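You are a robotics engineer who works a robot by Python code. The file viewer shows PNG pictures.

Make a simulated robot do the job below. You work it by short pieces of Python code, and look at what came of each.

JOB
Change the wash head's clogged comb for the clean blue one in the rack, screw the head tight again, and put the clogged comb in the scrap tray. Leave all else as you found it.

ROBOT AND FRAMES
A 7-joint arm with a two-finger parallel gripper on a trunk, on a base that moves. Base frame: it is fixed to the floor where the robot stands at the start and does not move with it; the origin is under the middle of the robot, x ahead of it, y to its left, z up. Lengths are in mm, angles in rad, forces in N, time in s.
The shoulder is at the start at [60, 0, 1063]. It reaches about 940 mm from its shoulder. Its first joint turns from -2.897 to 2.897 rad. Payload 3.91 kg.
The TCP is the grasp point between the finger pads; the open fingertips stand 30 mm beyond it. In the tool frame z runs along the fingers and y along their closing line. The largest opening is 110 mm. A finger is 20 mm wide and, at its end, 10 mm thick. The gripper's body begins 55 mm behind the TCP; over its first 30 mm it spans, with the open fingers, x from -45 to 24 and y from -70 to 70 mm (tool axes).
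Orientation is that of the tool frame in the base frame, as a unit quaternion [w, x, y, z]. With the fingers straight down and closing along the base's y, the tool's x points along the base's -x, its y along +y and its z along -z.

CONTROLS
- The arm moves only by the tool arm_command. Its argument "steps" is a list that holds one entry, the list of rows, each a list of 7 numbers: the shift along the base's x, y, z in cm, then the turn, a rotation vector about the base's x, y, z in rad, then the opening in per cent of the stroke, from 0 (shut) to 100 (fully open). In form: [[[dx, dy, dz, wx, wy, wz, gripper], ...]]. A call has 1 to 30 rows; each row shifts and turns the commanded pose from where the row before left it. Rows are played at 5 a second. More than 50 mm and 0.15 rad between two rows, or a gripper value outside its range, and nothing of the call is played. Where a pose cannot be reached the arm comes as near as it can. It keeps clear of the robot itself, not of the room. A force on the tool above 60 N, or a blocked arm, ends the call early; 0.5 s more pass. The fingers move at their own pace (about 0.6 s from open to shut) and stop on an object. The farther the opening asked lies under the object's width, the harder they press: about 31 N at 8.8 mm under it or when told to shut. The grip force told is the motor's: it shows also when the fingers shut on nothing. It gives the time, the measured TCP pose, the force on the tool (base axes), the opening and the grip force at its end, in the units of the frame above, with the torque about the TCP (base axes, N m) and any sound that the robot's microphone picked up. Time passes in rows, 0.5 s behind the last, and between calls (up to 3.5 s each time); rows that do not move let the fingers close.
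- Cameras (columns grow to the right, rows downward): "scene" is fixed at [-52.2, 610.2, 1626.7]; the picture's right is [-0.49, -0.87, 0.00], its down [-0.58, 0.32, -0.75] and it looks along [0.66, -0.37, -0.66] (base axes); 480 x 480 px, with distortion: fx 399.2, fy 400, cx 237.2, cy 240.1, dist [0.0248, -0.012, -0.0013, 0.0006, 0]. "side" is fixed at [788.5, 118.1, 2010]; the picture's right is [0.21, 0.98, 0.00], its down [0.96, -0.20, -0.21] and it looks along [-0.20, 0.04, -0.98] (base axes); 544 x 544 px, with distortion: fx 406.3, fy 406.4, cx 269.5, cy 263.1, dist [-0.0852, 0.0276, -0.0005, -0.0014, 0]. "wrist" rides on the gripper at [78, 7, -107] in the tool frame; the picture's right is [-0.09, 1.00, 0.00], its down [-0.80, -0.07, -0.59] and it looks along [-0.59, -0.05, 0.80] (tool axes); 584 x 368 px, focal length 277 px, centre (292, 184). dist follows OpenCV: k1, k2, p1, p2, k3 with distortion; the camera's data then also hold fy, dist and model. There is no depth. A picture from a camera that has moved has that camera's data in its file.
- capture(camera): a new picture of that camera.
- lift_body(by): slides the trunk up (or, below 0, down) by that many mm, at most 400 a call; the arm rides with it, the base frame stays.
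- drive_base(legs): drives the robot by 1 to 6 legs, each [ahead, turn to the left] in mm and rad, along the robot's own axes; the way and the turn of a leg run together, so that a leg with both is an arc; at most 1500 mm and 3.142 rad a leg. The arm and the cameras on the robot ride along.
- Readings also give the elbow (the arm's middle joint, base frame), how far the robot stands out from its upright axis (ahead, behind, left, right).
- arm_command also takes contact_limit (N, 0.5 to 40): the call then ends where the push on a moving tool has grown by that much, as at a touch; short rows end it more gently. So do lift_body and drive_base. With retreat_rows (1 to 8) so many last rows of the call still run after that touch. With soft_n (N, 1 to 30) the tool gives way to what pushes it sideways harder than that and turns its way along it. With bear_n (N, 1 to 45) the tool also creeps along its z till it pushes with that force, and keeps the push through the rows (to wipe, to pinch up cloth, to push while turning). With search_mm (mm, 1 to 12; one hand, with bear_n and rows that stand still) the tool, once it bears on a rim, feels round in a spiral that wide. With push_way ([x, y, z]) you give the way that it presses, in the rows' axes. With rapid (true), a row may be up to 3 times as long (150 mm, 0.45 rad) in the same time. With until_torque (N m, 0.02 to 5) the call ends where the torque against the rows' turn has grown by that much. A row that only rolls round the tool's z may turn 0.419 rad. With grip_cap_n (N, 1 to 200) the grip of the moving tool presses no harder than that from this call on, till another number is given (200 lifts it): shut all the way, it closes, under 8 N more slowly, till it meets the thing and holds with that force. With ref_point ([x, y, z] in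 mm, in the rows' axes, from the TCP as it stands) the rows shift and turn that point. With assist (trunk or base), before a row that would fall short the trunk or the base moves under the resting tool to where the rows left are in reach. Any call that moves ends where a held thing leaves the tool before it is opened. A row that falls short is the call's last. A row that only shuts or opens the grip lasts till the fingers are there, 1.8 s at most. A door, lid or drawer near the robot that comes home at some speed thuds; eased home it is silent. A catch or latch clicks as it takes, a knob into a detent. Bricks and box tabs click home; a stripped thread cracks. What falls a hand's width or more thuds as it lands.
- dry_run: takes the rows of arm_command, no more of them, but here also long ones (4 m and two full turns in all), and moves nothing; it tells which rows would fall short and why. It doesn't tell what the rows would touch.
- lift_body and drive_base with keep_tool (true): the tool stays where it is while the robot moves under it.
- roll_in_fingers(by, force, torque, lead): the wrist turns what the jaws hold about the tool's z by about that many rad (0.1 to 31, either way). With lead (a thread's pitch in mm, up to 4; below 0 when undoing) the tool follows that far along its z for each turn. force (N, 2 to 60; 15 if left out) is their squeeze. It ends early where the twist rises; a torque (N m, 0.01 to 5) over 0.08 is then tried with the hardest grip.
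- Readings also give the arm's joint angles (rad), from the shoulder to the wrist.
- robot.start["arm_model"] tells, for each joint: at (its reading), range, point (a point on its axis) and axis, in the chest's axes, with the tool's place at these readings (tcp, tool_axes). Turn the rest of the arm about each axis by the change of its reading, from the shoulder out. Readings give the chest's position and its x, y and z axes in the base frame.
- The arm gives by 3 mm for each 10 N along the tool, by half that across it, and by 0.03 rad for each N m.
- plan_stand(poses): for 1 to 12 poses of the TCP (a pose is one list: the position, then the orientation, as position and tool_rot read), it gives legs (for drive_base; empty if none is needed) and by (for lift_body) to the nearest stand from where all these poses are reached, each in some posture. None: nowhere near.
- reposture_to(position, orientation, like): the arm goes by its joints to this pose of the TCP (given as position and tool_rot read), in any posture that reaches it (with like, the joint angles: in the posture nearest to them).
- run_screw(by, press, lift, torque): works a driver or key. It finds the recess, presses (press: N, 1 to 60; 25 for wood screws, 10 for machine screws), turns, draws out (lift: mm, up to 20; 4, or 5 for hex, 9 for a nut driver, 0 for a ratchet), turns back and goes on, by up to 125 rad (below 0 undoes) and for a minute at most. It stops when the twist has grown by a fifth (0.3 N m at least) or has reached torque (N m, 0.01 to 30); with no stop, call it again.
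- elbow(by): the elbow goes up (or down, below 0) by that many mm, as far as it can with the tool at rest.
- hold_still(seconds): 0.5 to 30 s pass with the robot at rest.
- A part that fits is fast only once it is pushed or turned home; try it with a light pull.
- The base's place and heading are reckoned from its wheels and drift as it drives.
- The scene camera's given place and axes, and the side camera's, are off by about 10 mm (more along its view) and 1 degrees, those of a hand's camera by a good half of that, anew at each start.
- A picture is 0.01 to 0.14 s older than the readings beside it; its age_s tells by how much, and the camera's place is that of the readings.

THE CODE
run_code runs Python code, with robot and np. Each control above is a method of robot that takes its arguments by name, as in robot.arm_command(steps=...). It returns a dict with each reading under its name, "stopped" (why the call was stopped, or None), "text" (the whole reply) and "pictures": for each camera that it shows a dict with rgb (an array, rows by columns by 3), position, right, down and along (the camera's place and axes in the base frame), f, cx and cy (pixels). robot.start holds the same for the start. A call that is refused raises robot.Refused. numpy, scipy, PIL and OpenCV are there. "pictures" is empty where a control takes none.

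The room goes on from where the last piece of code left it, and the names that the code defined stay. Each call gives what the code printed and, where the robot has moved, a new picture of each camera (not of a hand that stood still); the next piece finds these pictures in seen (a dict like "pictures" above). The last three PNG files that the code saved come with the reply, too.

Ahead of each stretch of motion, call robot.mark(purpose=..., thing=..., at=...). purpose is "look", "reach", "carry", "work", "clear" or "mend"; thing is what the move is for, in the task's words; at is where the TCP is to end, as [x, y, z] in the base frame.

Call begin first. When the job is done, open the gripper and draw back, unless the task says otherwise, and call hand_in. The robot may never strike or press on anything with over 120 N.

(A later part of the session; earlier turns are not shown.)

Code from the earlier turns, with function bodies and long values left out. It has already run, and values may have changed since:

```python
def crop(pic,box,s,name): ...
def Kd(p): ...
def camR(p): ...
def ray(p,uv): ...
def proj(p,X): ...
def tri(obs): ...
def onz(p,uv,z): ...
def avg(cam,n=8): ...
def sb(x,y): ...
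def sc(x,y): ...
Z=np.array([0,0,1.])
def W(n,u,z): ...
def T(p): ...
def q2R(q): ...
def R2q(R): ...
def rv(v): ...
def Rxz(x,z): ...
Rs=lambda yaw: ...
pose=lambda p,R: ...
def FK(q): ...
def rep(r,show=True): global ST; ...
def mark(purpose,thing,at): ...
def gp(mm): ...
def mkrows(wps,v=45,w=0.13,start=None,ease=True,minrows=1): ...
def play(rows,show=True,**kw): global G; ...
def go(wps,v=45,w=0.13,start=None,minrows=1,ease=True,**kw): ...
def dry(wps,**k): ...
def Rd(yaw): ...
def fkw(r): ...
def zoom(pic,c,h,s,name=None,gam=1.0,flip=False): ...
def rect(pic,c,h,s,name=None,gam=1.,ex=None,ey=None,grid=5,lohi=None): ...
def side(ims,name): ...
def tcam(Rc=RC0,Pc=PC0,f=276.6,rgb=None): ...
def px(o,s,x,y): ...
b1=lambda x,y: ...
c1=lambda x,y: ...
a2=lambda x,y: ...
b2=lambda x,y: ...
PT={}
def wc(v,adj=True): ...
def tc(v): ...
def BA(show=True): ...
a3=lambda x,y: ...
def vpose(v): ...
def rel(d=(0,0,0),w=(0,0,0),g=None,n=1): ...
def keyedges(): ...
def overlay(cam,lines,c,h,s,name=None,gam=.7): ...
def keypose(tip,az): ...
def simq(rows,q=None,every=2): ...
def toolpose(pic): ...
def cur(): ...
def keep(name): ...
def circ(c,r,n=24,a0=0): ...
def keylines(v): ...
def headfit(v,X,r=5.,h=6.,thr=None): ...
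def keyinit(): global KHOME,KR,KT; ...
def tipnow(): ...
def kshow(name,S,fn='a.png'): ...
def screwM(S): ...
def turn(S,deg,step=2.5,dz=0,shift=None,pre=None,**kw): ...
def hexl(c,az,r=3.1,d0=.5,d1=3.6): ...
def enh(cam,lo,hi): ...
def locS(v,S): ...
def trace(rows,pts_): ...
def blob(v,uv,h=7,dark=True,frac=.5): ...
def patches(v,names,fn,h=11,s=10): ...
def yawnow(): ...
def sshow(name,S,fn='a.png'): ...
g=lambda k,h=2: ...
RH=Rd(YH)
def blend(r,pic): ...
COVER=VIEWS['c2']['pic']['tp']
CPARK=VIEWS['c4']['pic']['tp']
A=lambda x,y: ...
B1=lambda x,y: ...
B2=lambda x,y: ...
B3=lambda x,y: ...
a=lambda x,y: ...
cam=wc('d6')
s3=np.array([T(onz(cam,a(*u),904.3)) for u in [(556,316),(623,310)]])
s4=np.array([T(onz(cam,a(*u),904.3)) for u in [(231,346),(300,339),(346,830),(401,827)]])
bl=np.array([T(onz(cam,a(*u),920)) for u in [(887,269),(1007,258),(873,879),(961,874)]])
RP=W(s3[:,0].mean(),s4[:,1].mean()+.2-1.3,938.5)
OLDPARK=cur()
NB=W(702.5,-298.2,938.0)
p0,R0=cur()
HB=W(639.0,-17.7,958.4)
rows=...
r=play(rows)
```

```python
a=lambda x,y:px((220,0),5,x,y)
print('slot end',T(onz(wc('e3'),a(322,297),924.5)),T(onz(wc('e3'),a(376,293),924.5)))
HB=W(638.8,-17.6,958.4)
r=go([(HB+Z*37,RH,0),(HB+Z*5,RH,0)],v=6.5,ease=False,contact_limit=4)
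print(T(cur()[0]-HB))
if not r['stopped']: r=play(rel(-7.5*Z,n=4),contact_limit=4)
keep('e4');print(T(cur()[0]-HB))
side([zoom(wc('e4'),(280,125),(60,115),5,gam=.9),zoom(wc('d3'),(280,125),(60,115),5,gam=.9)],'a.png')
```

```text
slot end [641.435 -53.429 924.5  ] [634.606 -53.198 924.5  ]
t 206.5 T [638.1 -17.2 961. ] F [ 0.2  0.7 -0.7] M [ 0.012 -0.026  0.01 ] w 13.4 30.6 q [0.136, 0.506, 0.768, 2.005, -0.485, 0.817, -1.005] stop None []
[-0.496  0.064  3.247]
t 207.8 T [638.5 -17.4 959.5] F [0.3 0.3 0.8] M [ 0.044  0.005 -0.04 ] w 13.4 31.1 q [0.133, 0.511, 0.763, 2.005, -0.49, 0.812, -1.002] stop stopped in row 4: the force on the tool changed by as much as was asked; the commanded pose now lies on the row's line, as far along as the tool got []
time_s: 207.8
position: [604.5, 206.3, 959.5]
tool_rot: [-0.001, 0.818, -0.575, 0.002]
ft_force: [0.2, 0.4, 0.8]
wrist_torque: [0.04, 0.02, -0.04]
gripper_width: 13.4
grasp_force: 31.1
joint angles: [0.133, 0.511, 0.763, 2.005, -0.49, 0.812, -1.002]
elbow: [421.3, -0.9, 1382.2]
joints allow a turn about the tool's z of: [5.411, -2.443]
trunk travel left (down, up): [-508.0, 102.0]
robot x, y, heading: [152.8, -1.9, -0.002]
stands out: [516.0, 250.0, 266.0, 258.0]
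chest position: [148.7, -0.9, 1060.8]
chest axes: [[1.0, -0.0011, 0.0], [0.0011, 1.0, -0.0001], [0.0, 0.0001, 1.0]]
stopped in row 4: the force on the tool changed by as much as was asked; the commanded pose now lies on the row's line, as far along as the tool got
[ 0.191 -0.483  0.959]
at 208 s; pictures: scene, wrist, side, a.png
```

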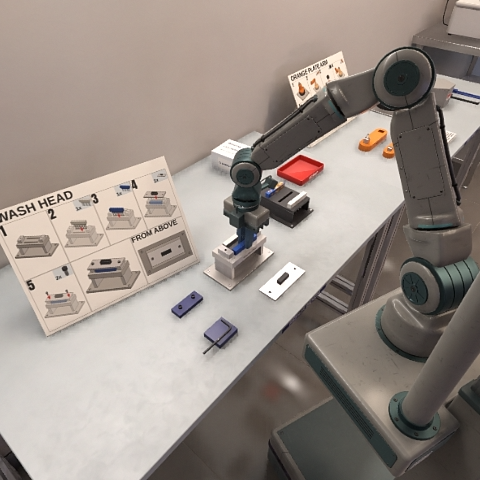

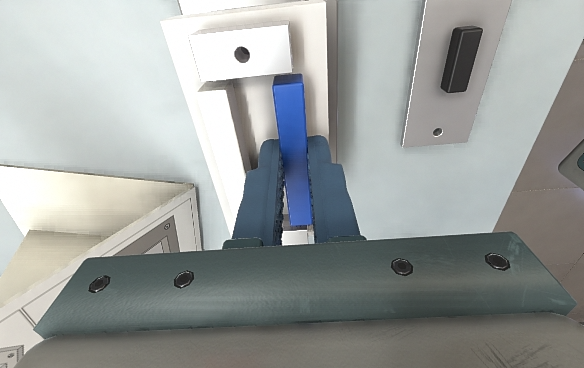

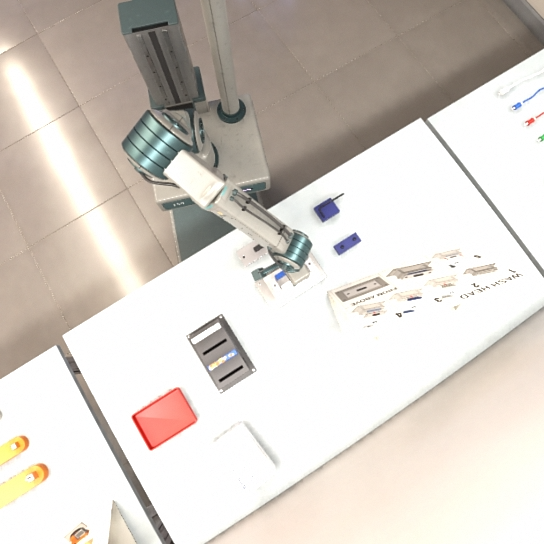

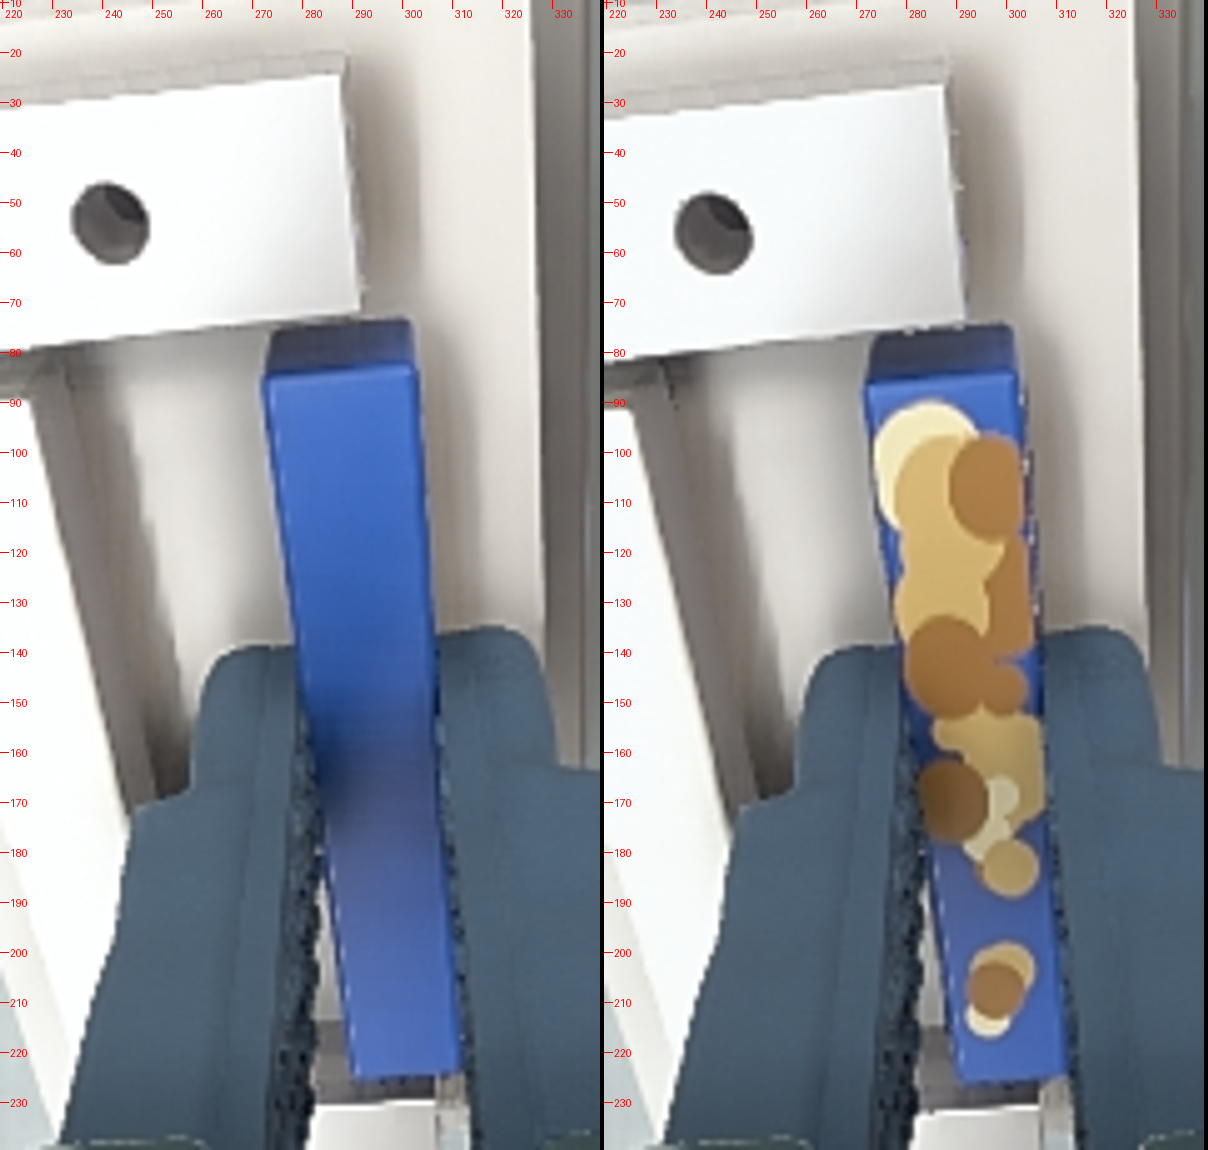

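```python
p0,R0=cur()
mark('clear','clean blue comb',p0+Z*34)
r=play(rel(g=gp(23))+rel(10*Z,g=gp(23))+rel(24*Z,g=gp(23)))
keep('e5')
CP=CPARK[0].copy()
mark('reach','cover',CP)
r=go([(W(590,-26,1003),RH,gp(27)),(W(535,-38,965),RH,gp(27)),(CP+Z*25,RH,gp(27)),(CP+Z*6,RH,gp(27))],v=38)
r=go([(CP,RH,None)],v=3,ease=False,contact_limit=4)
print(T(cur()[0]-CP))
keep('e6')
side([zoom(wc('e5'),(280,115),(60,115),5,gam=.9),zoom(wc('d1'),(280,115),(60,115),5,gam=.9)],'a.png')
if not r['stopped']:
    r=play(rel(g=0));keep('e7')
    side([zoom(wc('e7'),(285,125),(80,125),4,gam=.9),zoom(wc('c2'),(285,125),(80,125),4,gam=.9)],'b.png')
```

```text
t 209.2 T [637.6 -18.2 992. ] F [ 0.4  0.1 -0.2] M [-0.015  0.016 -0.01 ] w 22.9 0.0 q [0.175, 0.45, 0.81, 1.979, -0.424, 0.883, -1.056] stop None []
t 210.9 T [525.7 -40.8 892.3] F [-0.7  0.1  0.2] M [-0.009  0.003 -0.01 ] w 26.7 0.1 q [0.136, 0.426, 0.658, 2.407, -0.588, 0.463, -0.904] stop None []
t 211.7 T [523.2 -39.1 889.2] F [0.4 0.  0.5] M [-0.006  0.013  0.   ] w 26.7 0.0 q [0.11, 0.422, 0.635, 2.417, -0.611, 0.445, -0.876] stop None []
[-0.063  0.175  1.7  ]
t 212.2 T [523.3 -39.1 889.1] F [ 0.8  0.1 -1.3] M [ 0.048  0.014 -0.05 ] w 13.3 31.1 q [0.11, 0.424, 0.635, 2.417, -0.613, 0.445, -0.874] stop None []
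at 212 s; pictures: scene, wrist, side, a.png, b.png
```

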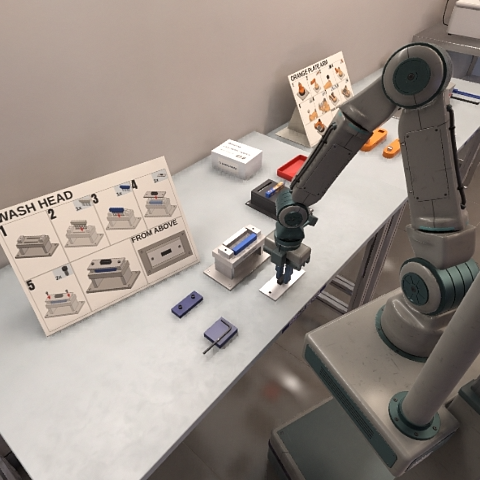

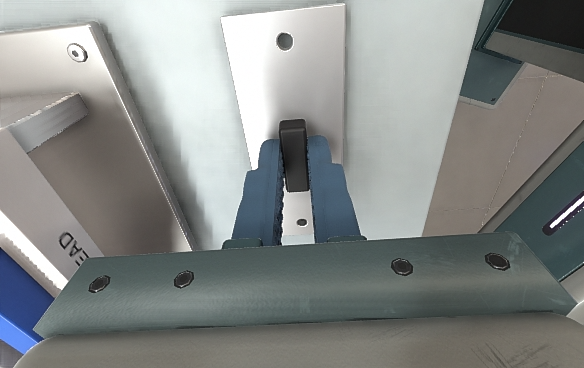

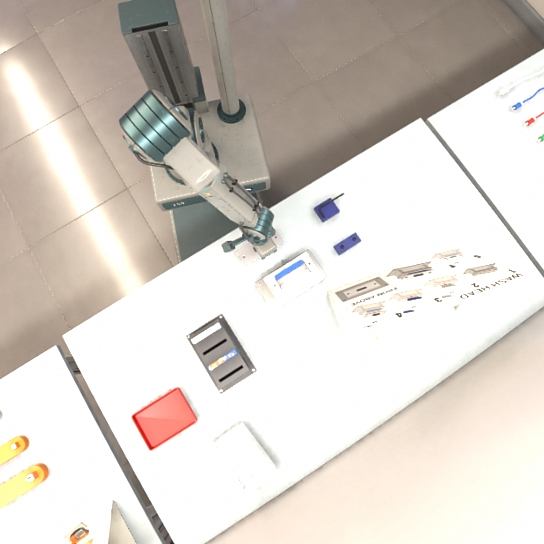

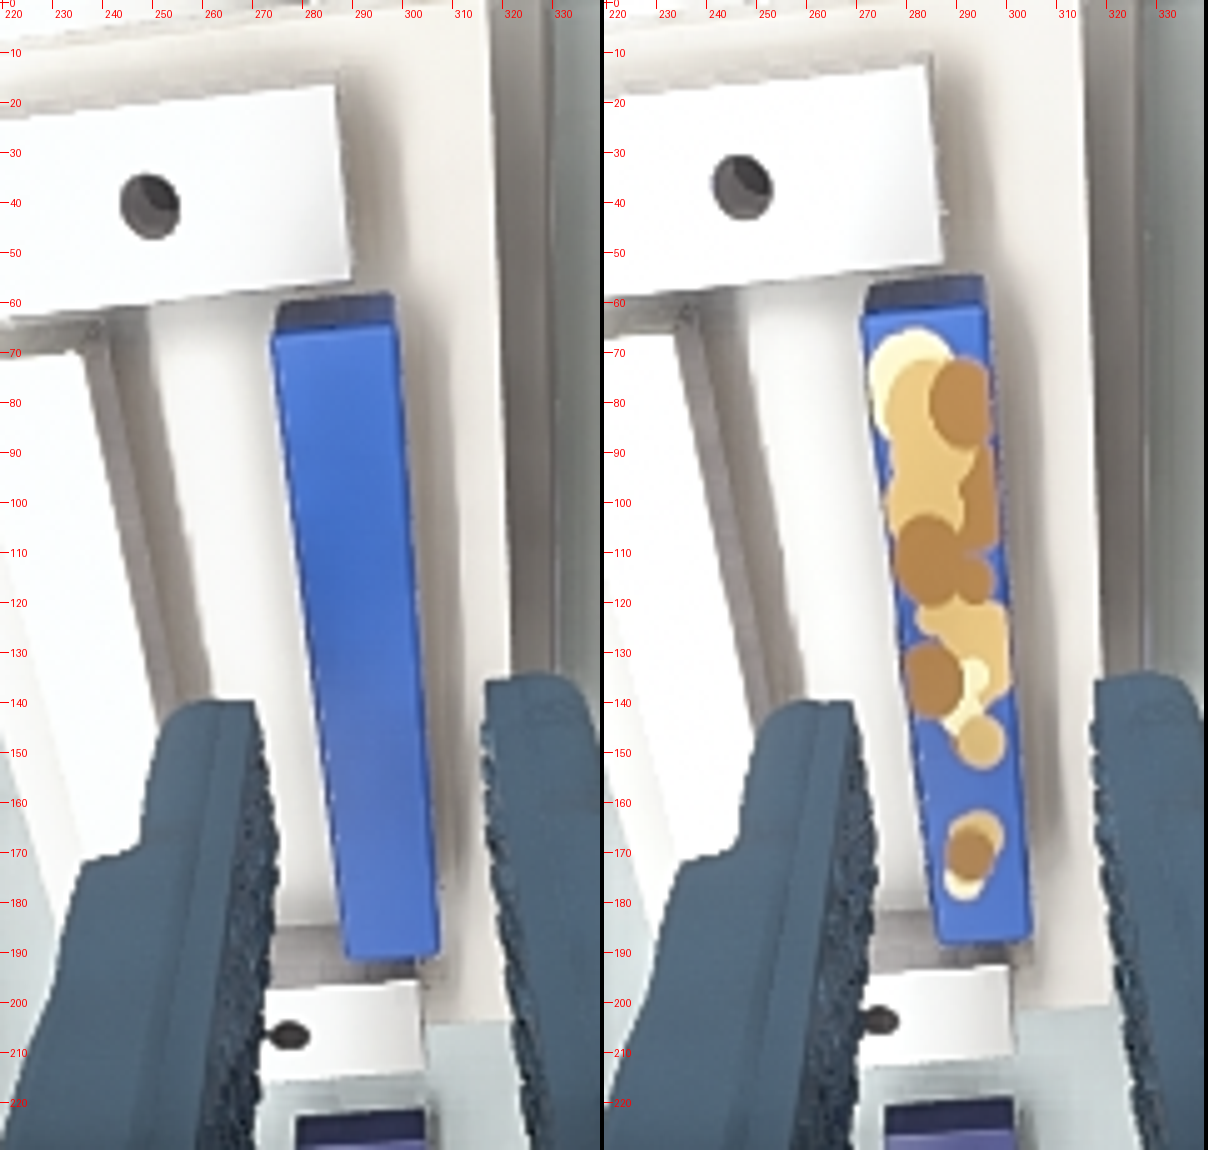

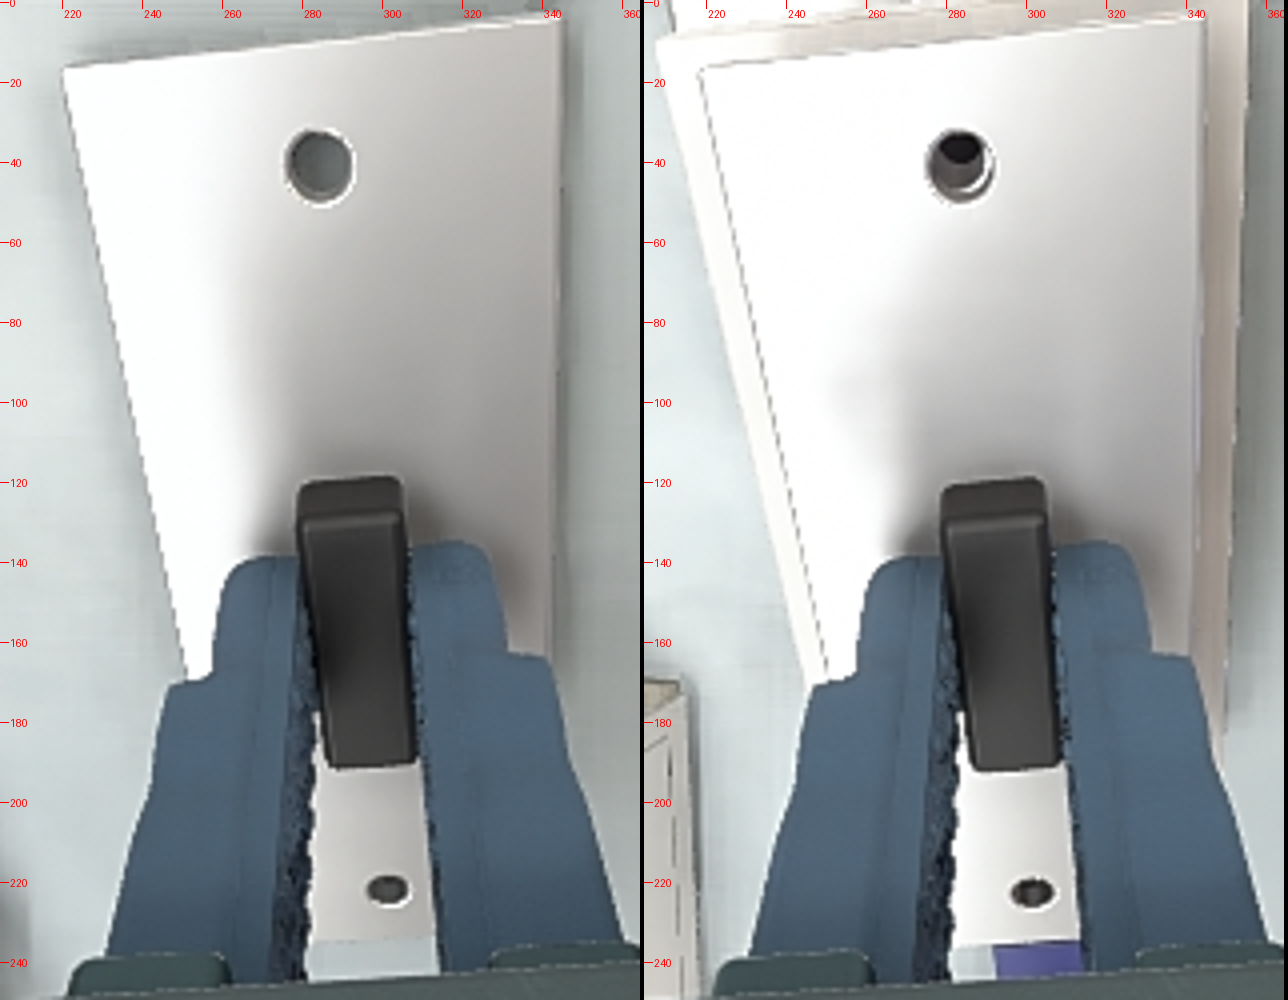

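```python
p0,R0=cur();CT=COVER[0]+Z*1.3
mark('carry','cover onto the wash head',CT)
r=go([(p0+Z*25,RH,0),(W(537,-38,968),RH,0),(W(595,-26,1003),RH,0),(CT+W(-6,-1,18),RH,0),(CT+Z*4,RH,0)],v=36)
keep('f1');print(T(cur()[0]-CT),yawnow(),T(cur()[1][:,2]))
def holes(vs,fn='a.png'):
    ims=[]
    for v in vs: ims+=[zoom(wc(v),(284,41),13,13,gam=.8),zoom(wc(v),(301,222),8,21,gam=.6)]
    side(ims,fn)
holes(['f1','c1'])
side([zoom(wc('f1'),(285,125),(80,125),4,gam=1.5),zoom(wc('c1'),(285,125),(80,125),4,gam=1.5)],'b.png')
```

```text
t 214.3 T [654.9 -20.1 982.1] F [ 0.2 -0.4 -0.7] M [ 0.019 -0.007  0.01 ] w 13.3 31.1 q [0.14, 0.506, 0.775, 1.925, -0.445, 0.894, -1.061] stop None []
[-0.701 -2.068  3.44 ] 89.59099795023383 [-0.004  0.002 -1.   ]
at 214 s; pictures: scene, wrist, side, a.png, b.png
```

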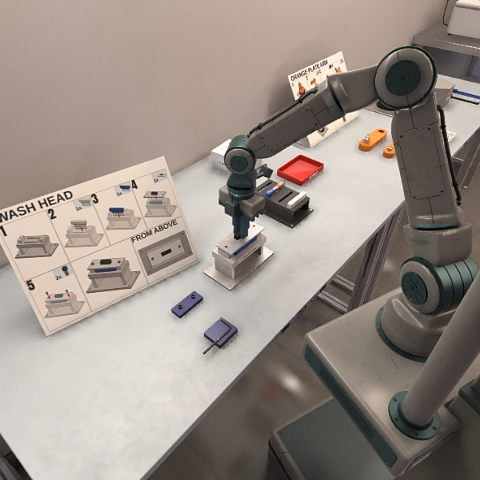

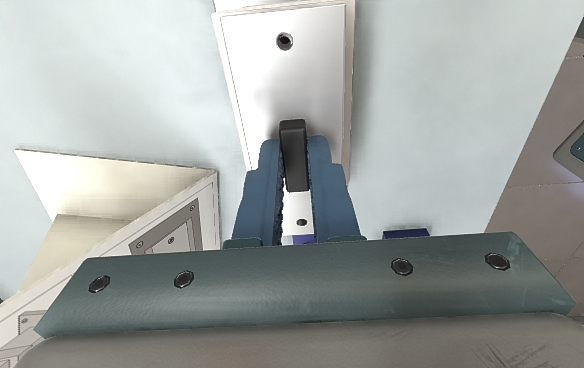

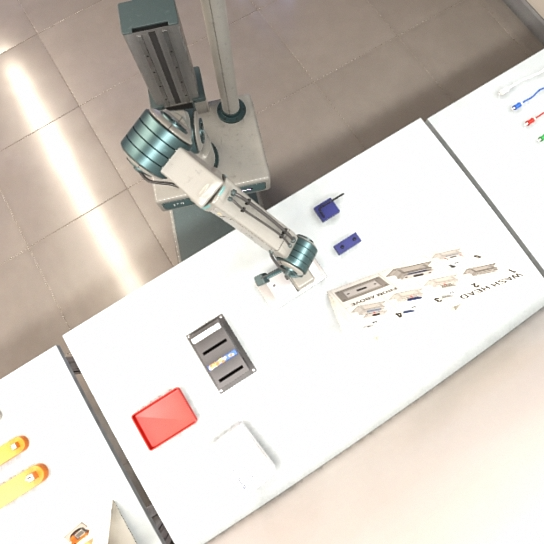

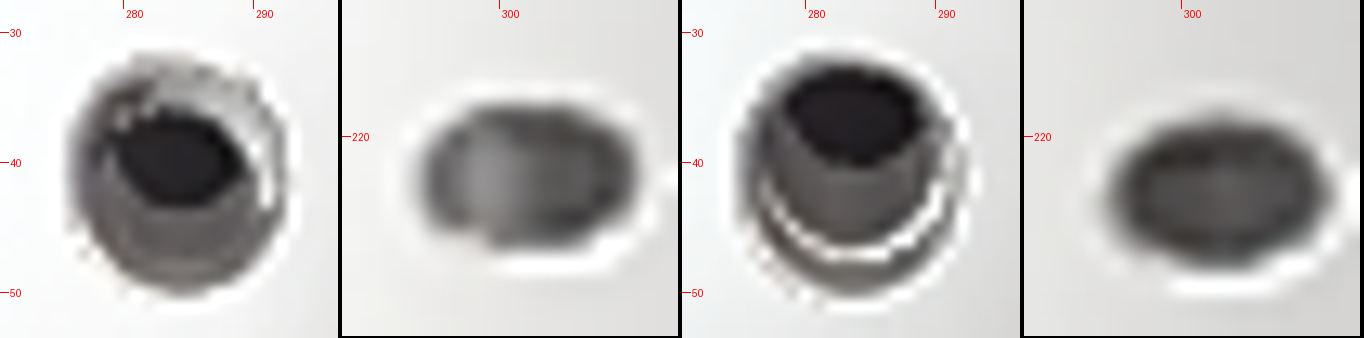

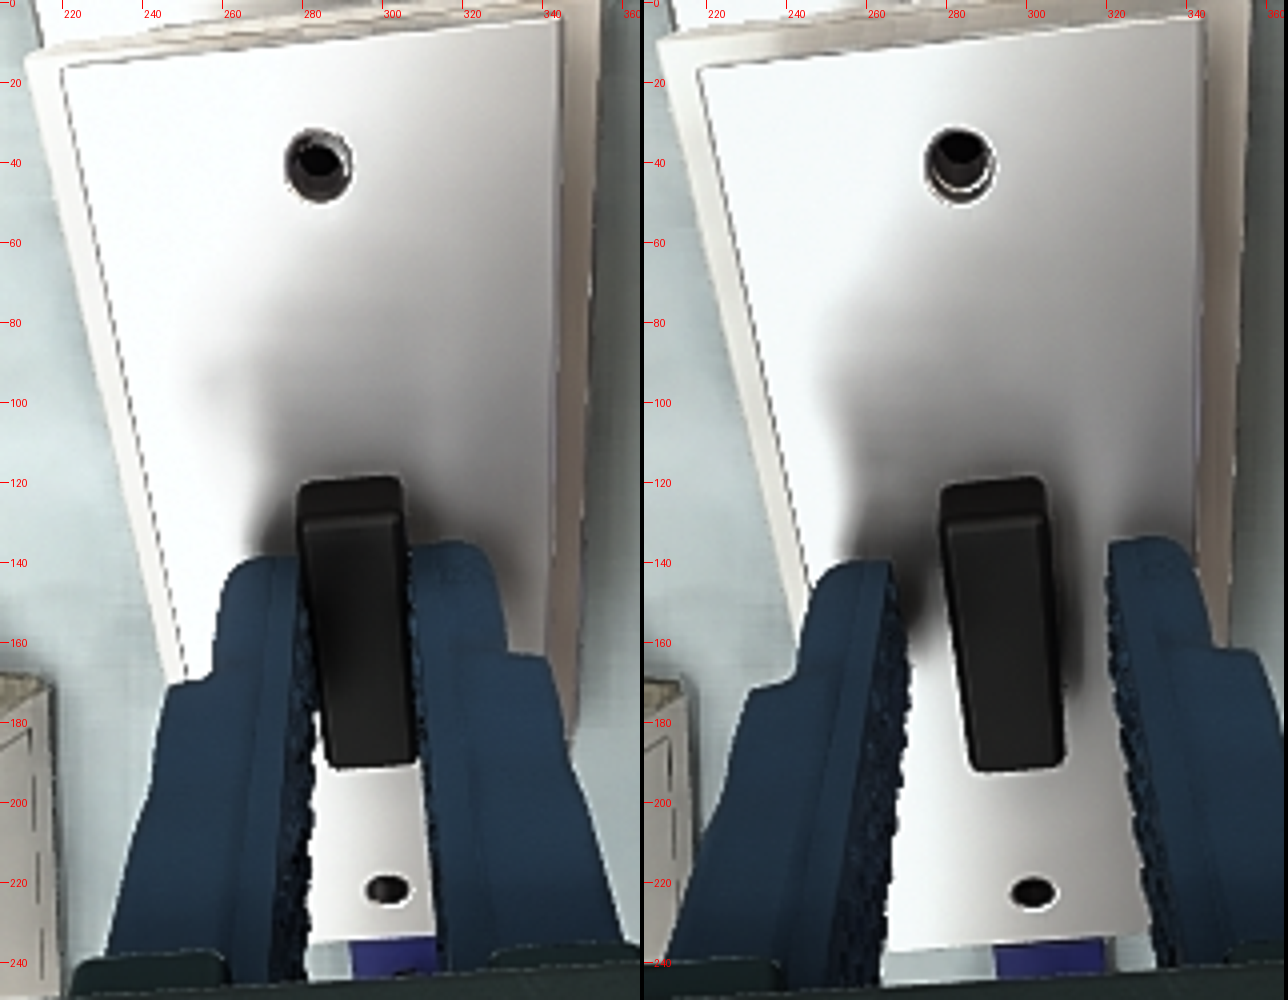

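```python
r=play(rel(W(.25,1.6,-2.0),n=2),contact_limit=4)
keep('f2');print(T(cur()[0]-CT),yawnow(),T(cur()[1][:,2]))
holes(['f2','c1'])
```

```text
t 215.0 T [655.7 -18.1 981.7] F [ 0.1 -1.   0.2] M [0.001 0.032 0.01 ] w 13.3 30.6 q [0.134, 0.51, 0.773, 1.925, -0.449, 0.888, -1.054] stop None []
[0.349 0.43  1.781] 89.54929193061604 [-0.003  0.003 -1.   ]
at 215 s; pictures: scene, wrist, side, a.png
```

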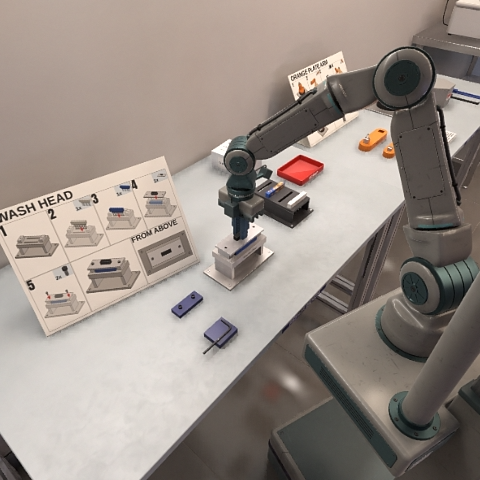

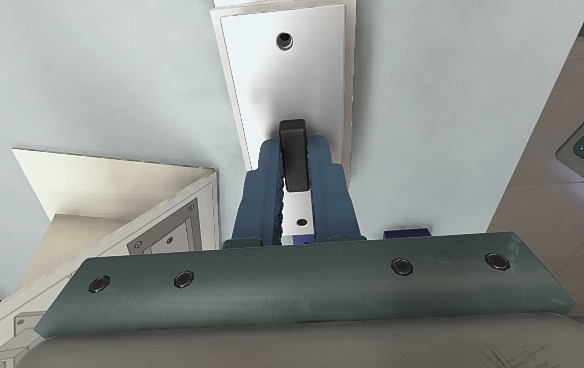

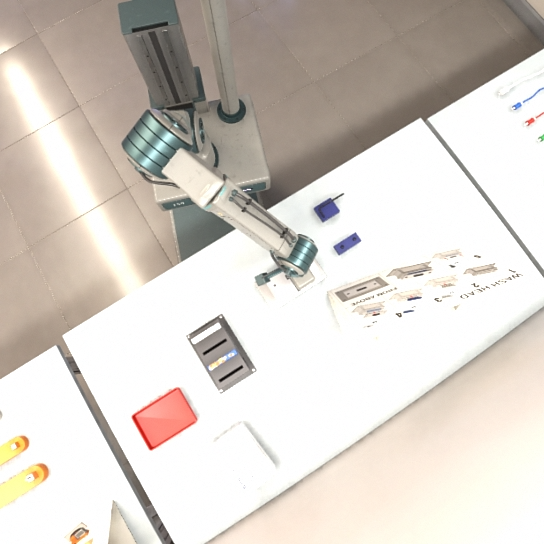

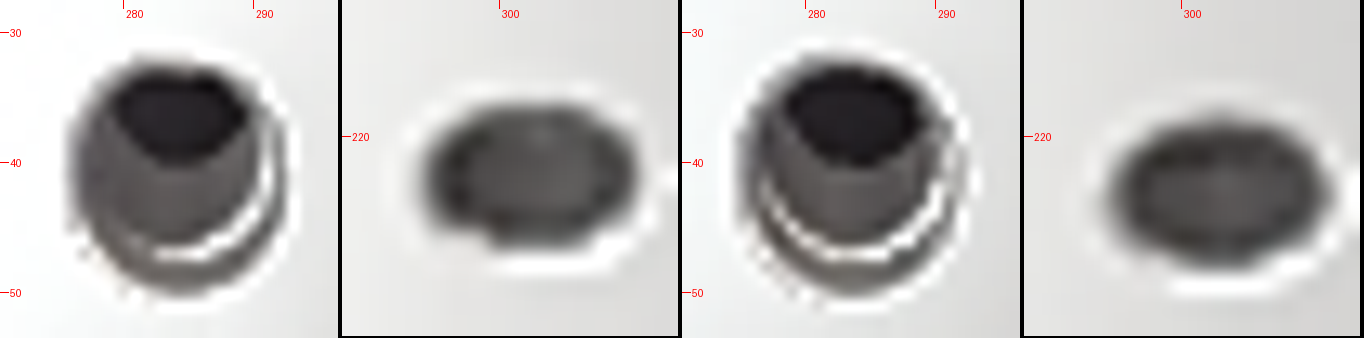

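```python
r=play(rel(W(.1,.15,-3.6),n=3),contact_limit=3)
keep('f3');print(T(cur()[0]-CT),yawnow(),T(cur()[1][:,2]))
holes(['f3','c1'])
side([zoom(wc('f3'),(285,125),(80,125),4,gam=1.5),zoom(wc('c1'),(285,125),(80,125),4,gam=1.5)],'b.png')
```

```text
t 216.3 T [655.8 -16.6 979.8] F [0.3 0.2 0.4] M [-0.098 -0.006  0.   ] w 13.3 31.2 q [0.127, 0.513, 0.768, 1.923, -0.454, 0.888, -1.049] stop stopped in row 3: the force on the tool changed by as much as was asked; the commanded pose now lies on the row's line, as far along as the tool got []
time_s: 216.3
position: [620.5, 213.0, 979.8]
tool_rot: [0.002, 0.819, -0.574, -0.001]
ft_force: [0.2, 0.3, 0.4]
wrist_torque: [-0.09, -0.04, 0.0]
gripper_width: 13.3
grasp_force: 31.2
joint angles: [0.127, 0.513, 0.768, 1.923, -0.454, 0.888, -1.049]
elbow: [423.3, -1.5, 1379.0]
joints allow a turn about the tool's z of: [5.411, -2.443]
trunk travel left (down, up): [-508.0, 102.0]
robot x, y, heading: [152.8, -1.9, -0.002]
stands out: [533.0, 250.0, 272.0, 258.0]
chest position: [148.7, -0.8, 1060.8]
chest axes: [[1.0, -0.0011, 0.0], [0.0011, 1.0, -0.0001], [0.0, 0.0001, 1.0]]
stopped in row 3: the force on the tool changed by as much as was asked; the commanded pose now lies on the row's line, as far along as the tool got
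[0.804 0.905 0.234] 89.59804388037334 [-0.003 -0.    -1.   ]
at 216 s; pictures: scene, wrist, side, a.png, b.png
```

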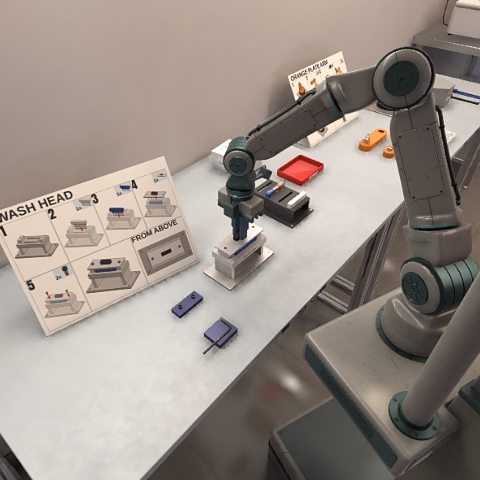

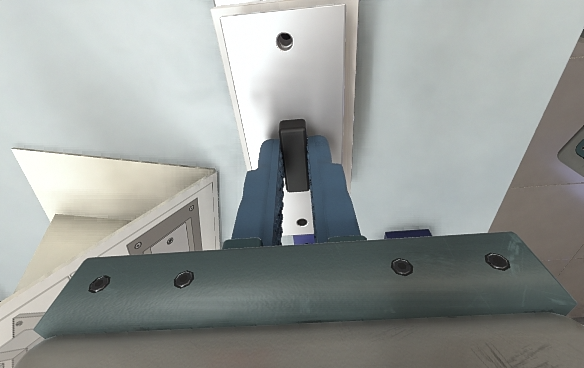

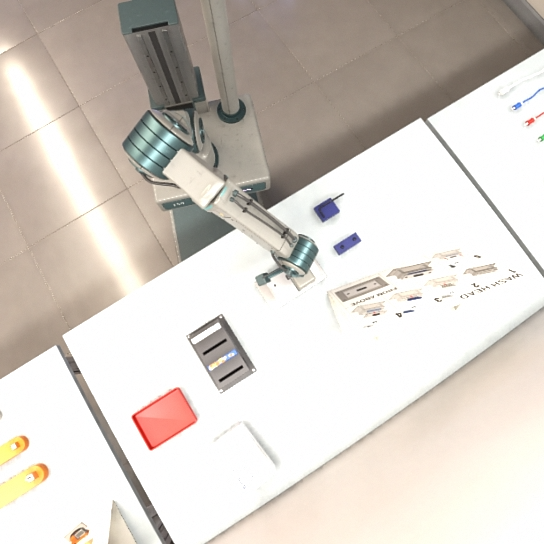

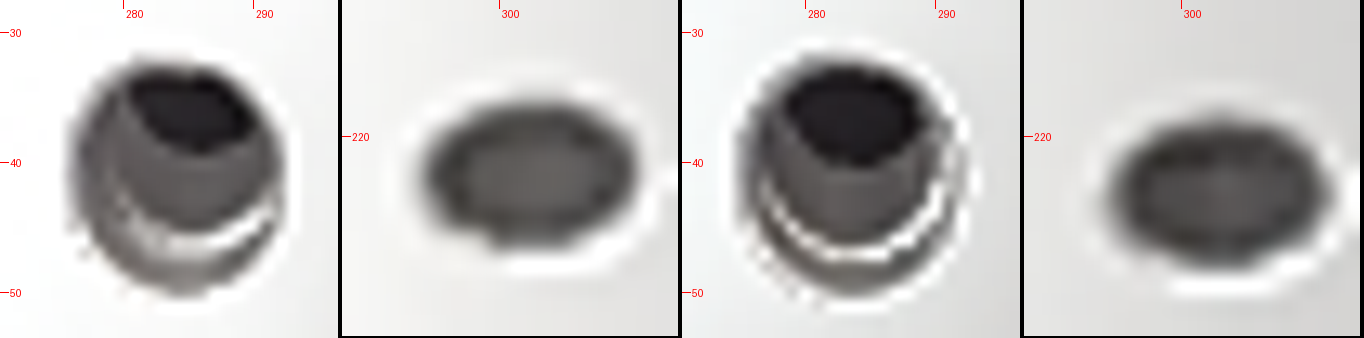

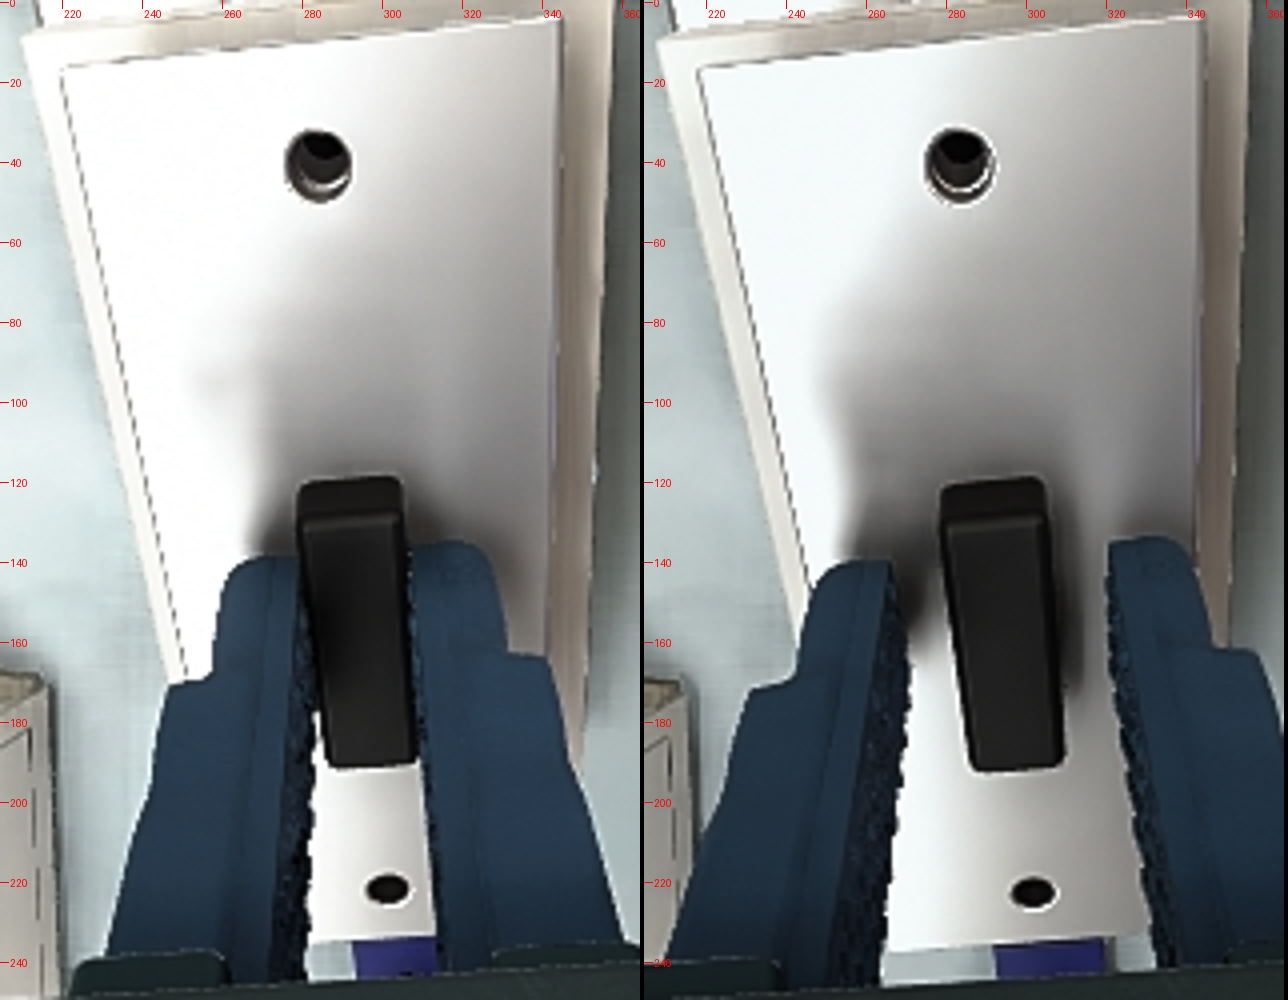

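```python
r=play(rel(W(-.5,-.3,0)))
keep('f4');print(T(cur()[0]-CT),yawnow(),T(cur()[1][:,2]))
holes(['f4','c1'])
```

```text
t 216.8 T [654.1 -17.4 980.8] F [ 0.4 -0.4  1.3] M [-0.103 -0.047  0.02 ] w 13.3 30.6 q [0.129, 0.51, 0.77, 1.929, -0.452, 0.885, -1.051] stop None []
[-1.075  1.055  0.421] 89.70829267361246 [-0.003  0.001 -1.   ]
at 217 s; pictures: scene, wrist, side, a.png
```

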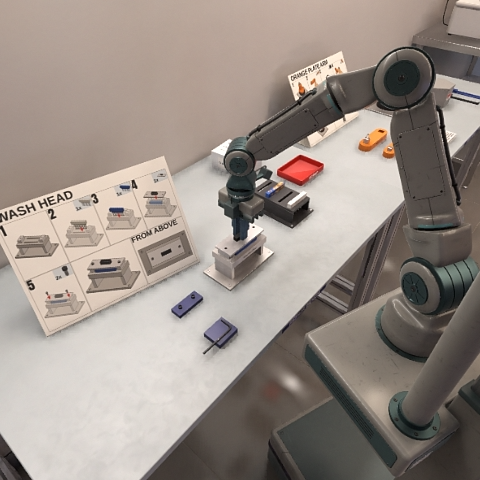

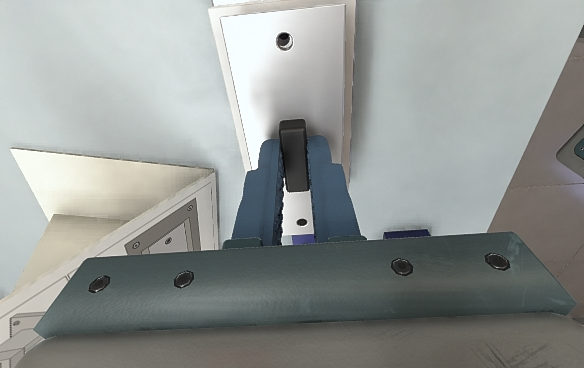

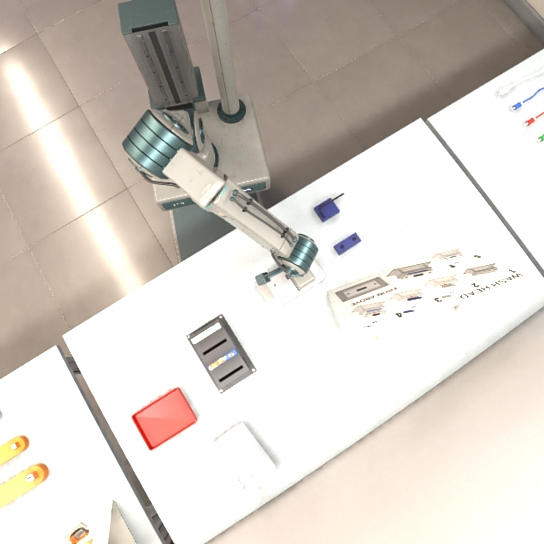

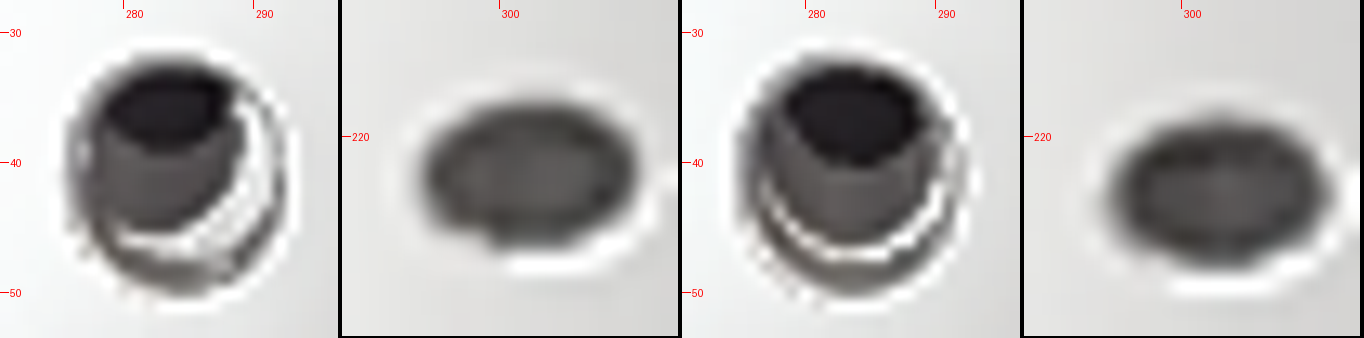

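```python
p0,R0=cur()
mark('clear','cover',p0+Z*28)
r=play(rel(g=gp(24))+rel(9*Z,g=gp(24))+rel(19*Z,g=gp(24)))
keep('f5')
# parked screw heads, from the pictures taken on leaving them
zt=869.0
HR=onz(wc('s16'),(293.0,135.0),zt);HL=onz(wc('s9'),(294.6,138.2),zt)
X,e=tri([(wc('s9'),(294.6,138.2)),(wc('s10'),headfit('s10',HL,thr=45))]);print(T(HR),T(HL),T(X),e)
mark('reach','right screw',HR+Z*24)
r=go([(W(656,70,1012),Rd(82),gp(20)),(W(657,148,980),Rd(73),gp(20)),(HR+Z*60,Rd(70),gp(20)),(HR+Z*37,Rd(70),gp(20))])
sshow('g1',HR)
zoom(wc('f5'),(285,115),(80,115),4,'b.png',gam=1.2)
```

```text
t 218.1 T [ 655.3  -15.8 1007.5] F [-0.6  0.1 -0.5] M [ 0.013  0.006 -0.04 ] w 24.3 0.0 q [0.154, 0.468, 0.799, 1.899, -0.408, 0.948, -1.084] stop None []
s10 shift [-1.09  -2.163] size 0.796
[657.445 161.76  869.   ] [658.045 207.186 869.   ] [658.172 209.011 865.257] [0.65, 0.65]
t 220.0 T [657.1 162.7 907.7] F [-0.3 -0.4 -0.1] M [ 0.029  0.021 -0.03 ] w 21.1 0.2 q [-0.4, 0.714, 0.588, 1.778, -0.525, 0.81, -0.335] stop None []
tcp-S [-0.813  1.145 37.957] yaw 70.11476006186233 z [-0. -0. -1.]
b.png origin 205 0 scale 4
at 220 s; pictures: scene, wrist, side, a.png, b.png
```

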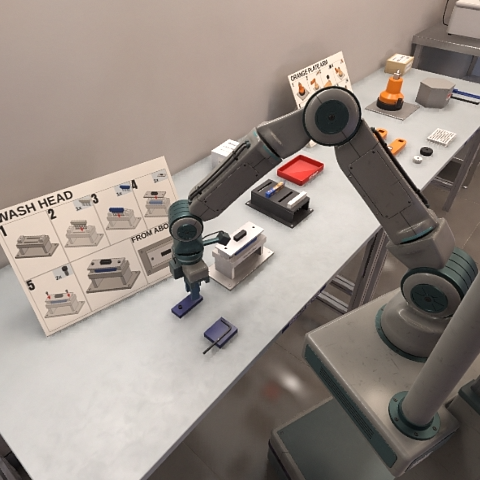

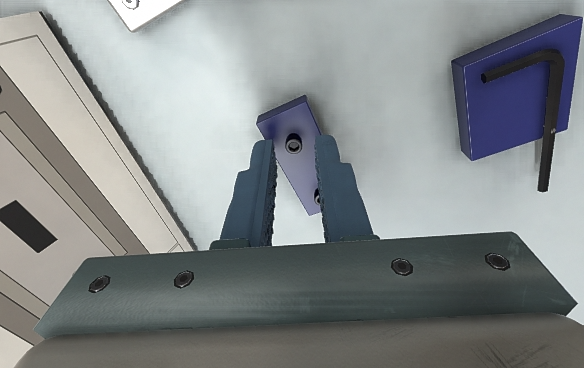

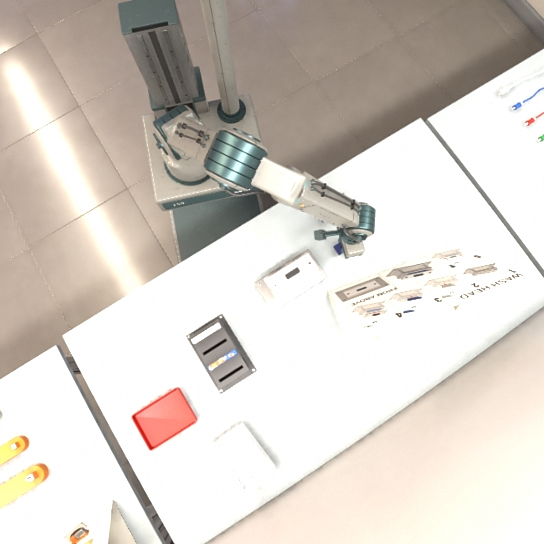

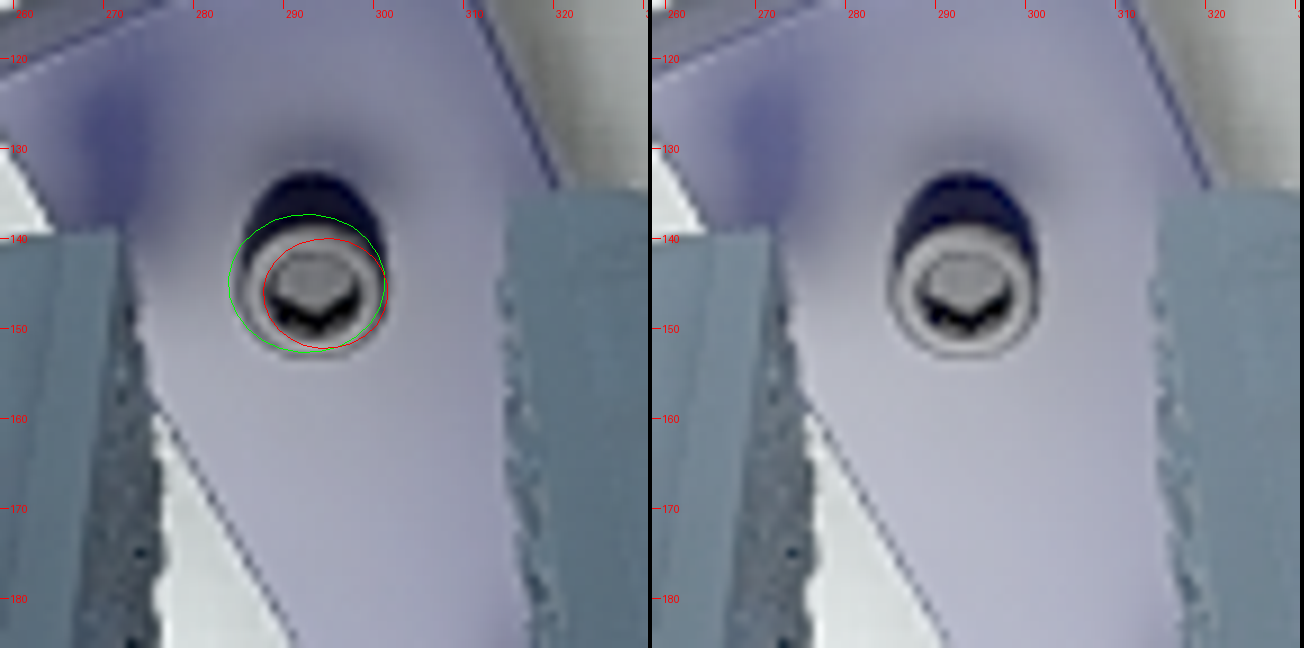

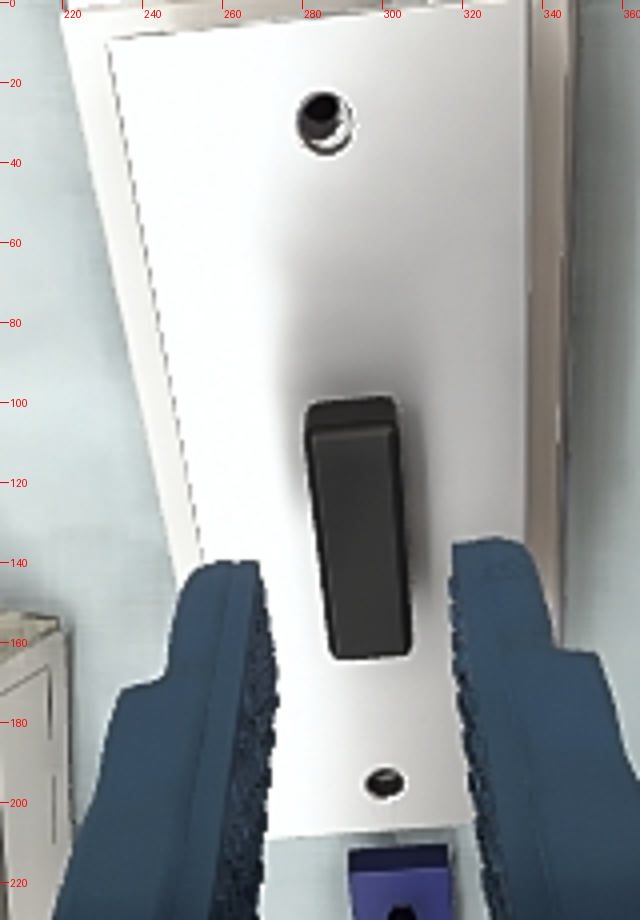

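```python
HR=onz(wc('g1'),(293.4,145.8),869);p,R=cur();print(T(HR-p))
tg=HR+Z*25.0
r=go([(tg,Rd(70),gp(17))],v=5,ease=False,contact_limit=4)
print(T(cur()[0]-HR));keep('g2')
r=play(rel(g=0),grip_cap_n=20)
keep('g3')
mark('carry','right screw to its hole',PT['sR']+Z*30)
r=play(rel(16*Z,n=3));keep('g4')
def screwlines(top=(0,0,25),ax=(0,0,1),L=10):
    top=np.array(top,float);ax=np.array(ax,float);ax/=np.linalg.norm(ax);e1=np.cross([0,1,0],ax);e2=np.cross(ax,e1)
    c=lambda d,r:np.array([top+d*ax+r*(np.cos(a)*e1+np.sin(a)*e2) for a in np.linspace(0,2*np.pi,25)])
    return [c(0,4.6),c(5.8,4.8),c(6+L,2.5)]
side([overlay(tc(v),screwlines() if v in('g4','s7') else [],(295,150),(14,22),11,gam=.5) for v in ('g2','g3','g4','s7')],'a.png')
```

```text
[  0.57   -0.551 -37.957]
t 221.1 T [657.  160.7 892.2] F [-0.1  0.1 -0.4] M [-0.008 -0.05  -0.01 ] w 18.0 0.1 q [-0.407, 0.735, 0.572, 1.784, -0.541, 0.784, -0.326] stop None []
[-0.154 -1.531 24.048]
t 222.0 T [656.7 160.1 892.5] F [ 0.3 -0.   0.7] M [-0.013 -0.006  0.01 ] w 8.6 20.1 q [-0.408, 0.737, 0.572, 1.78, -0.539, 0.785, -0.326] stop None []
t 223.1 T [657.6 160.6 910.8] F [0.9 0.3 0.4] M [-0.034  0.023  0.   ] w 8.6 20.4 q [-0.394, 0.709, 0.59, 1.778, -0.52, 0.815, -0.344] stop None []
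at 223 s; pictures: scene, wrist, side, a.png
```

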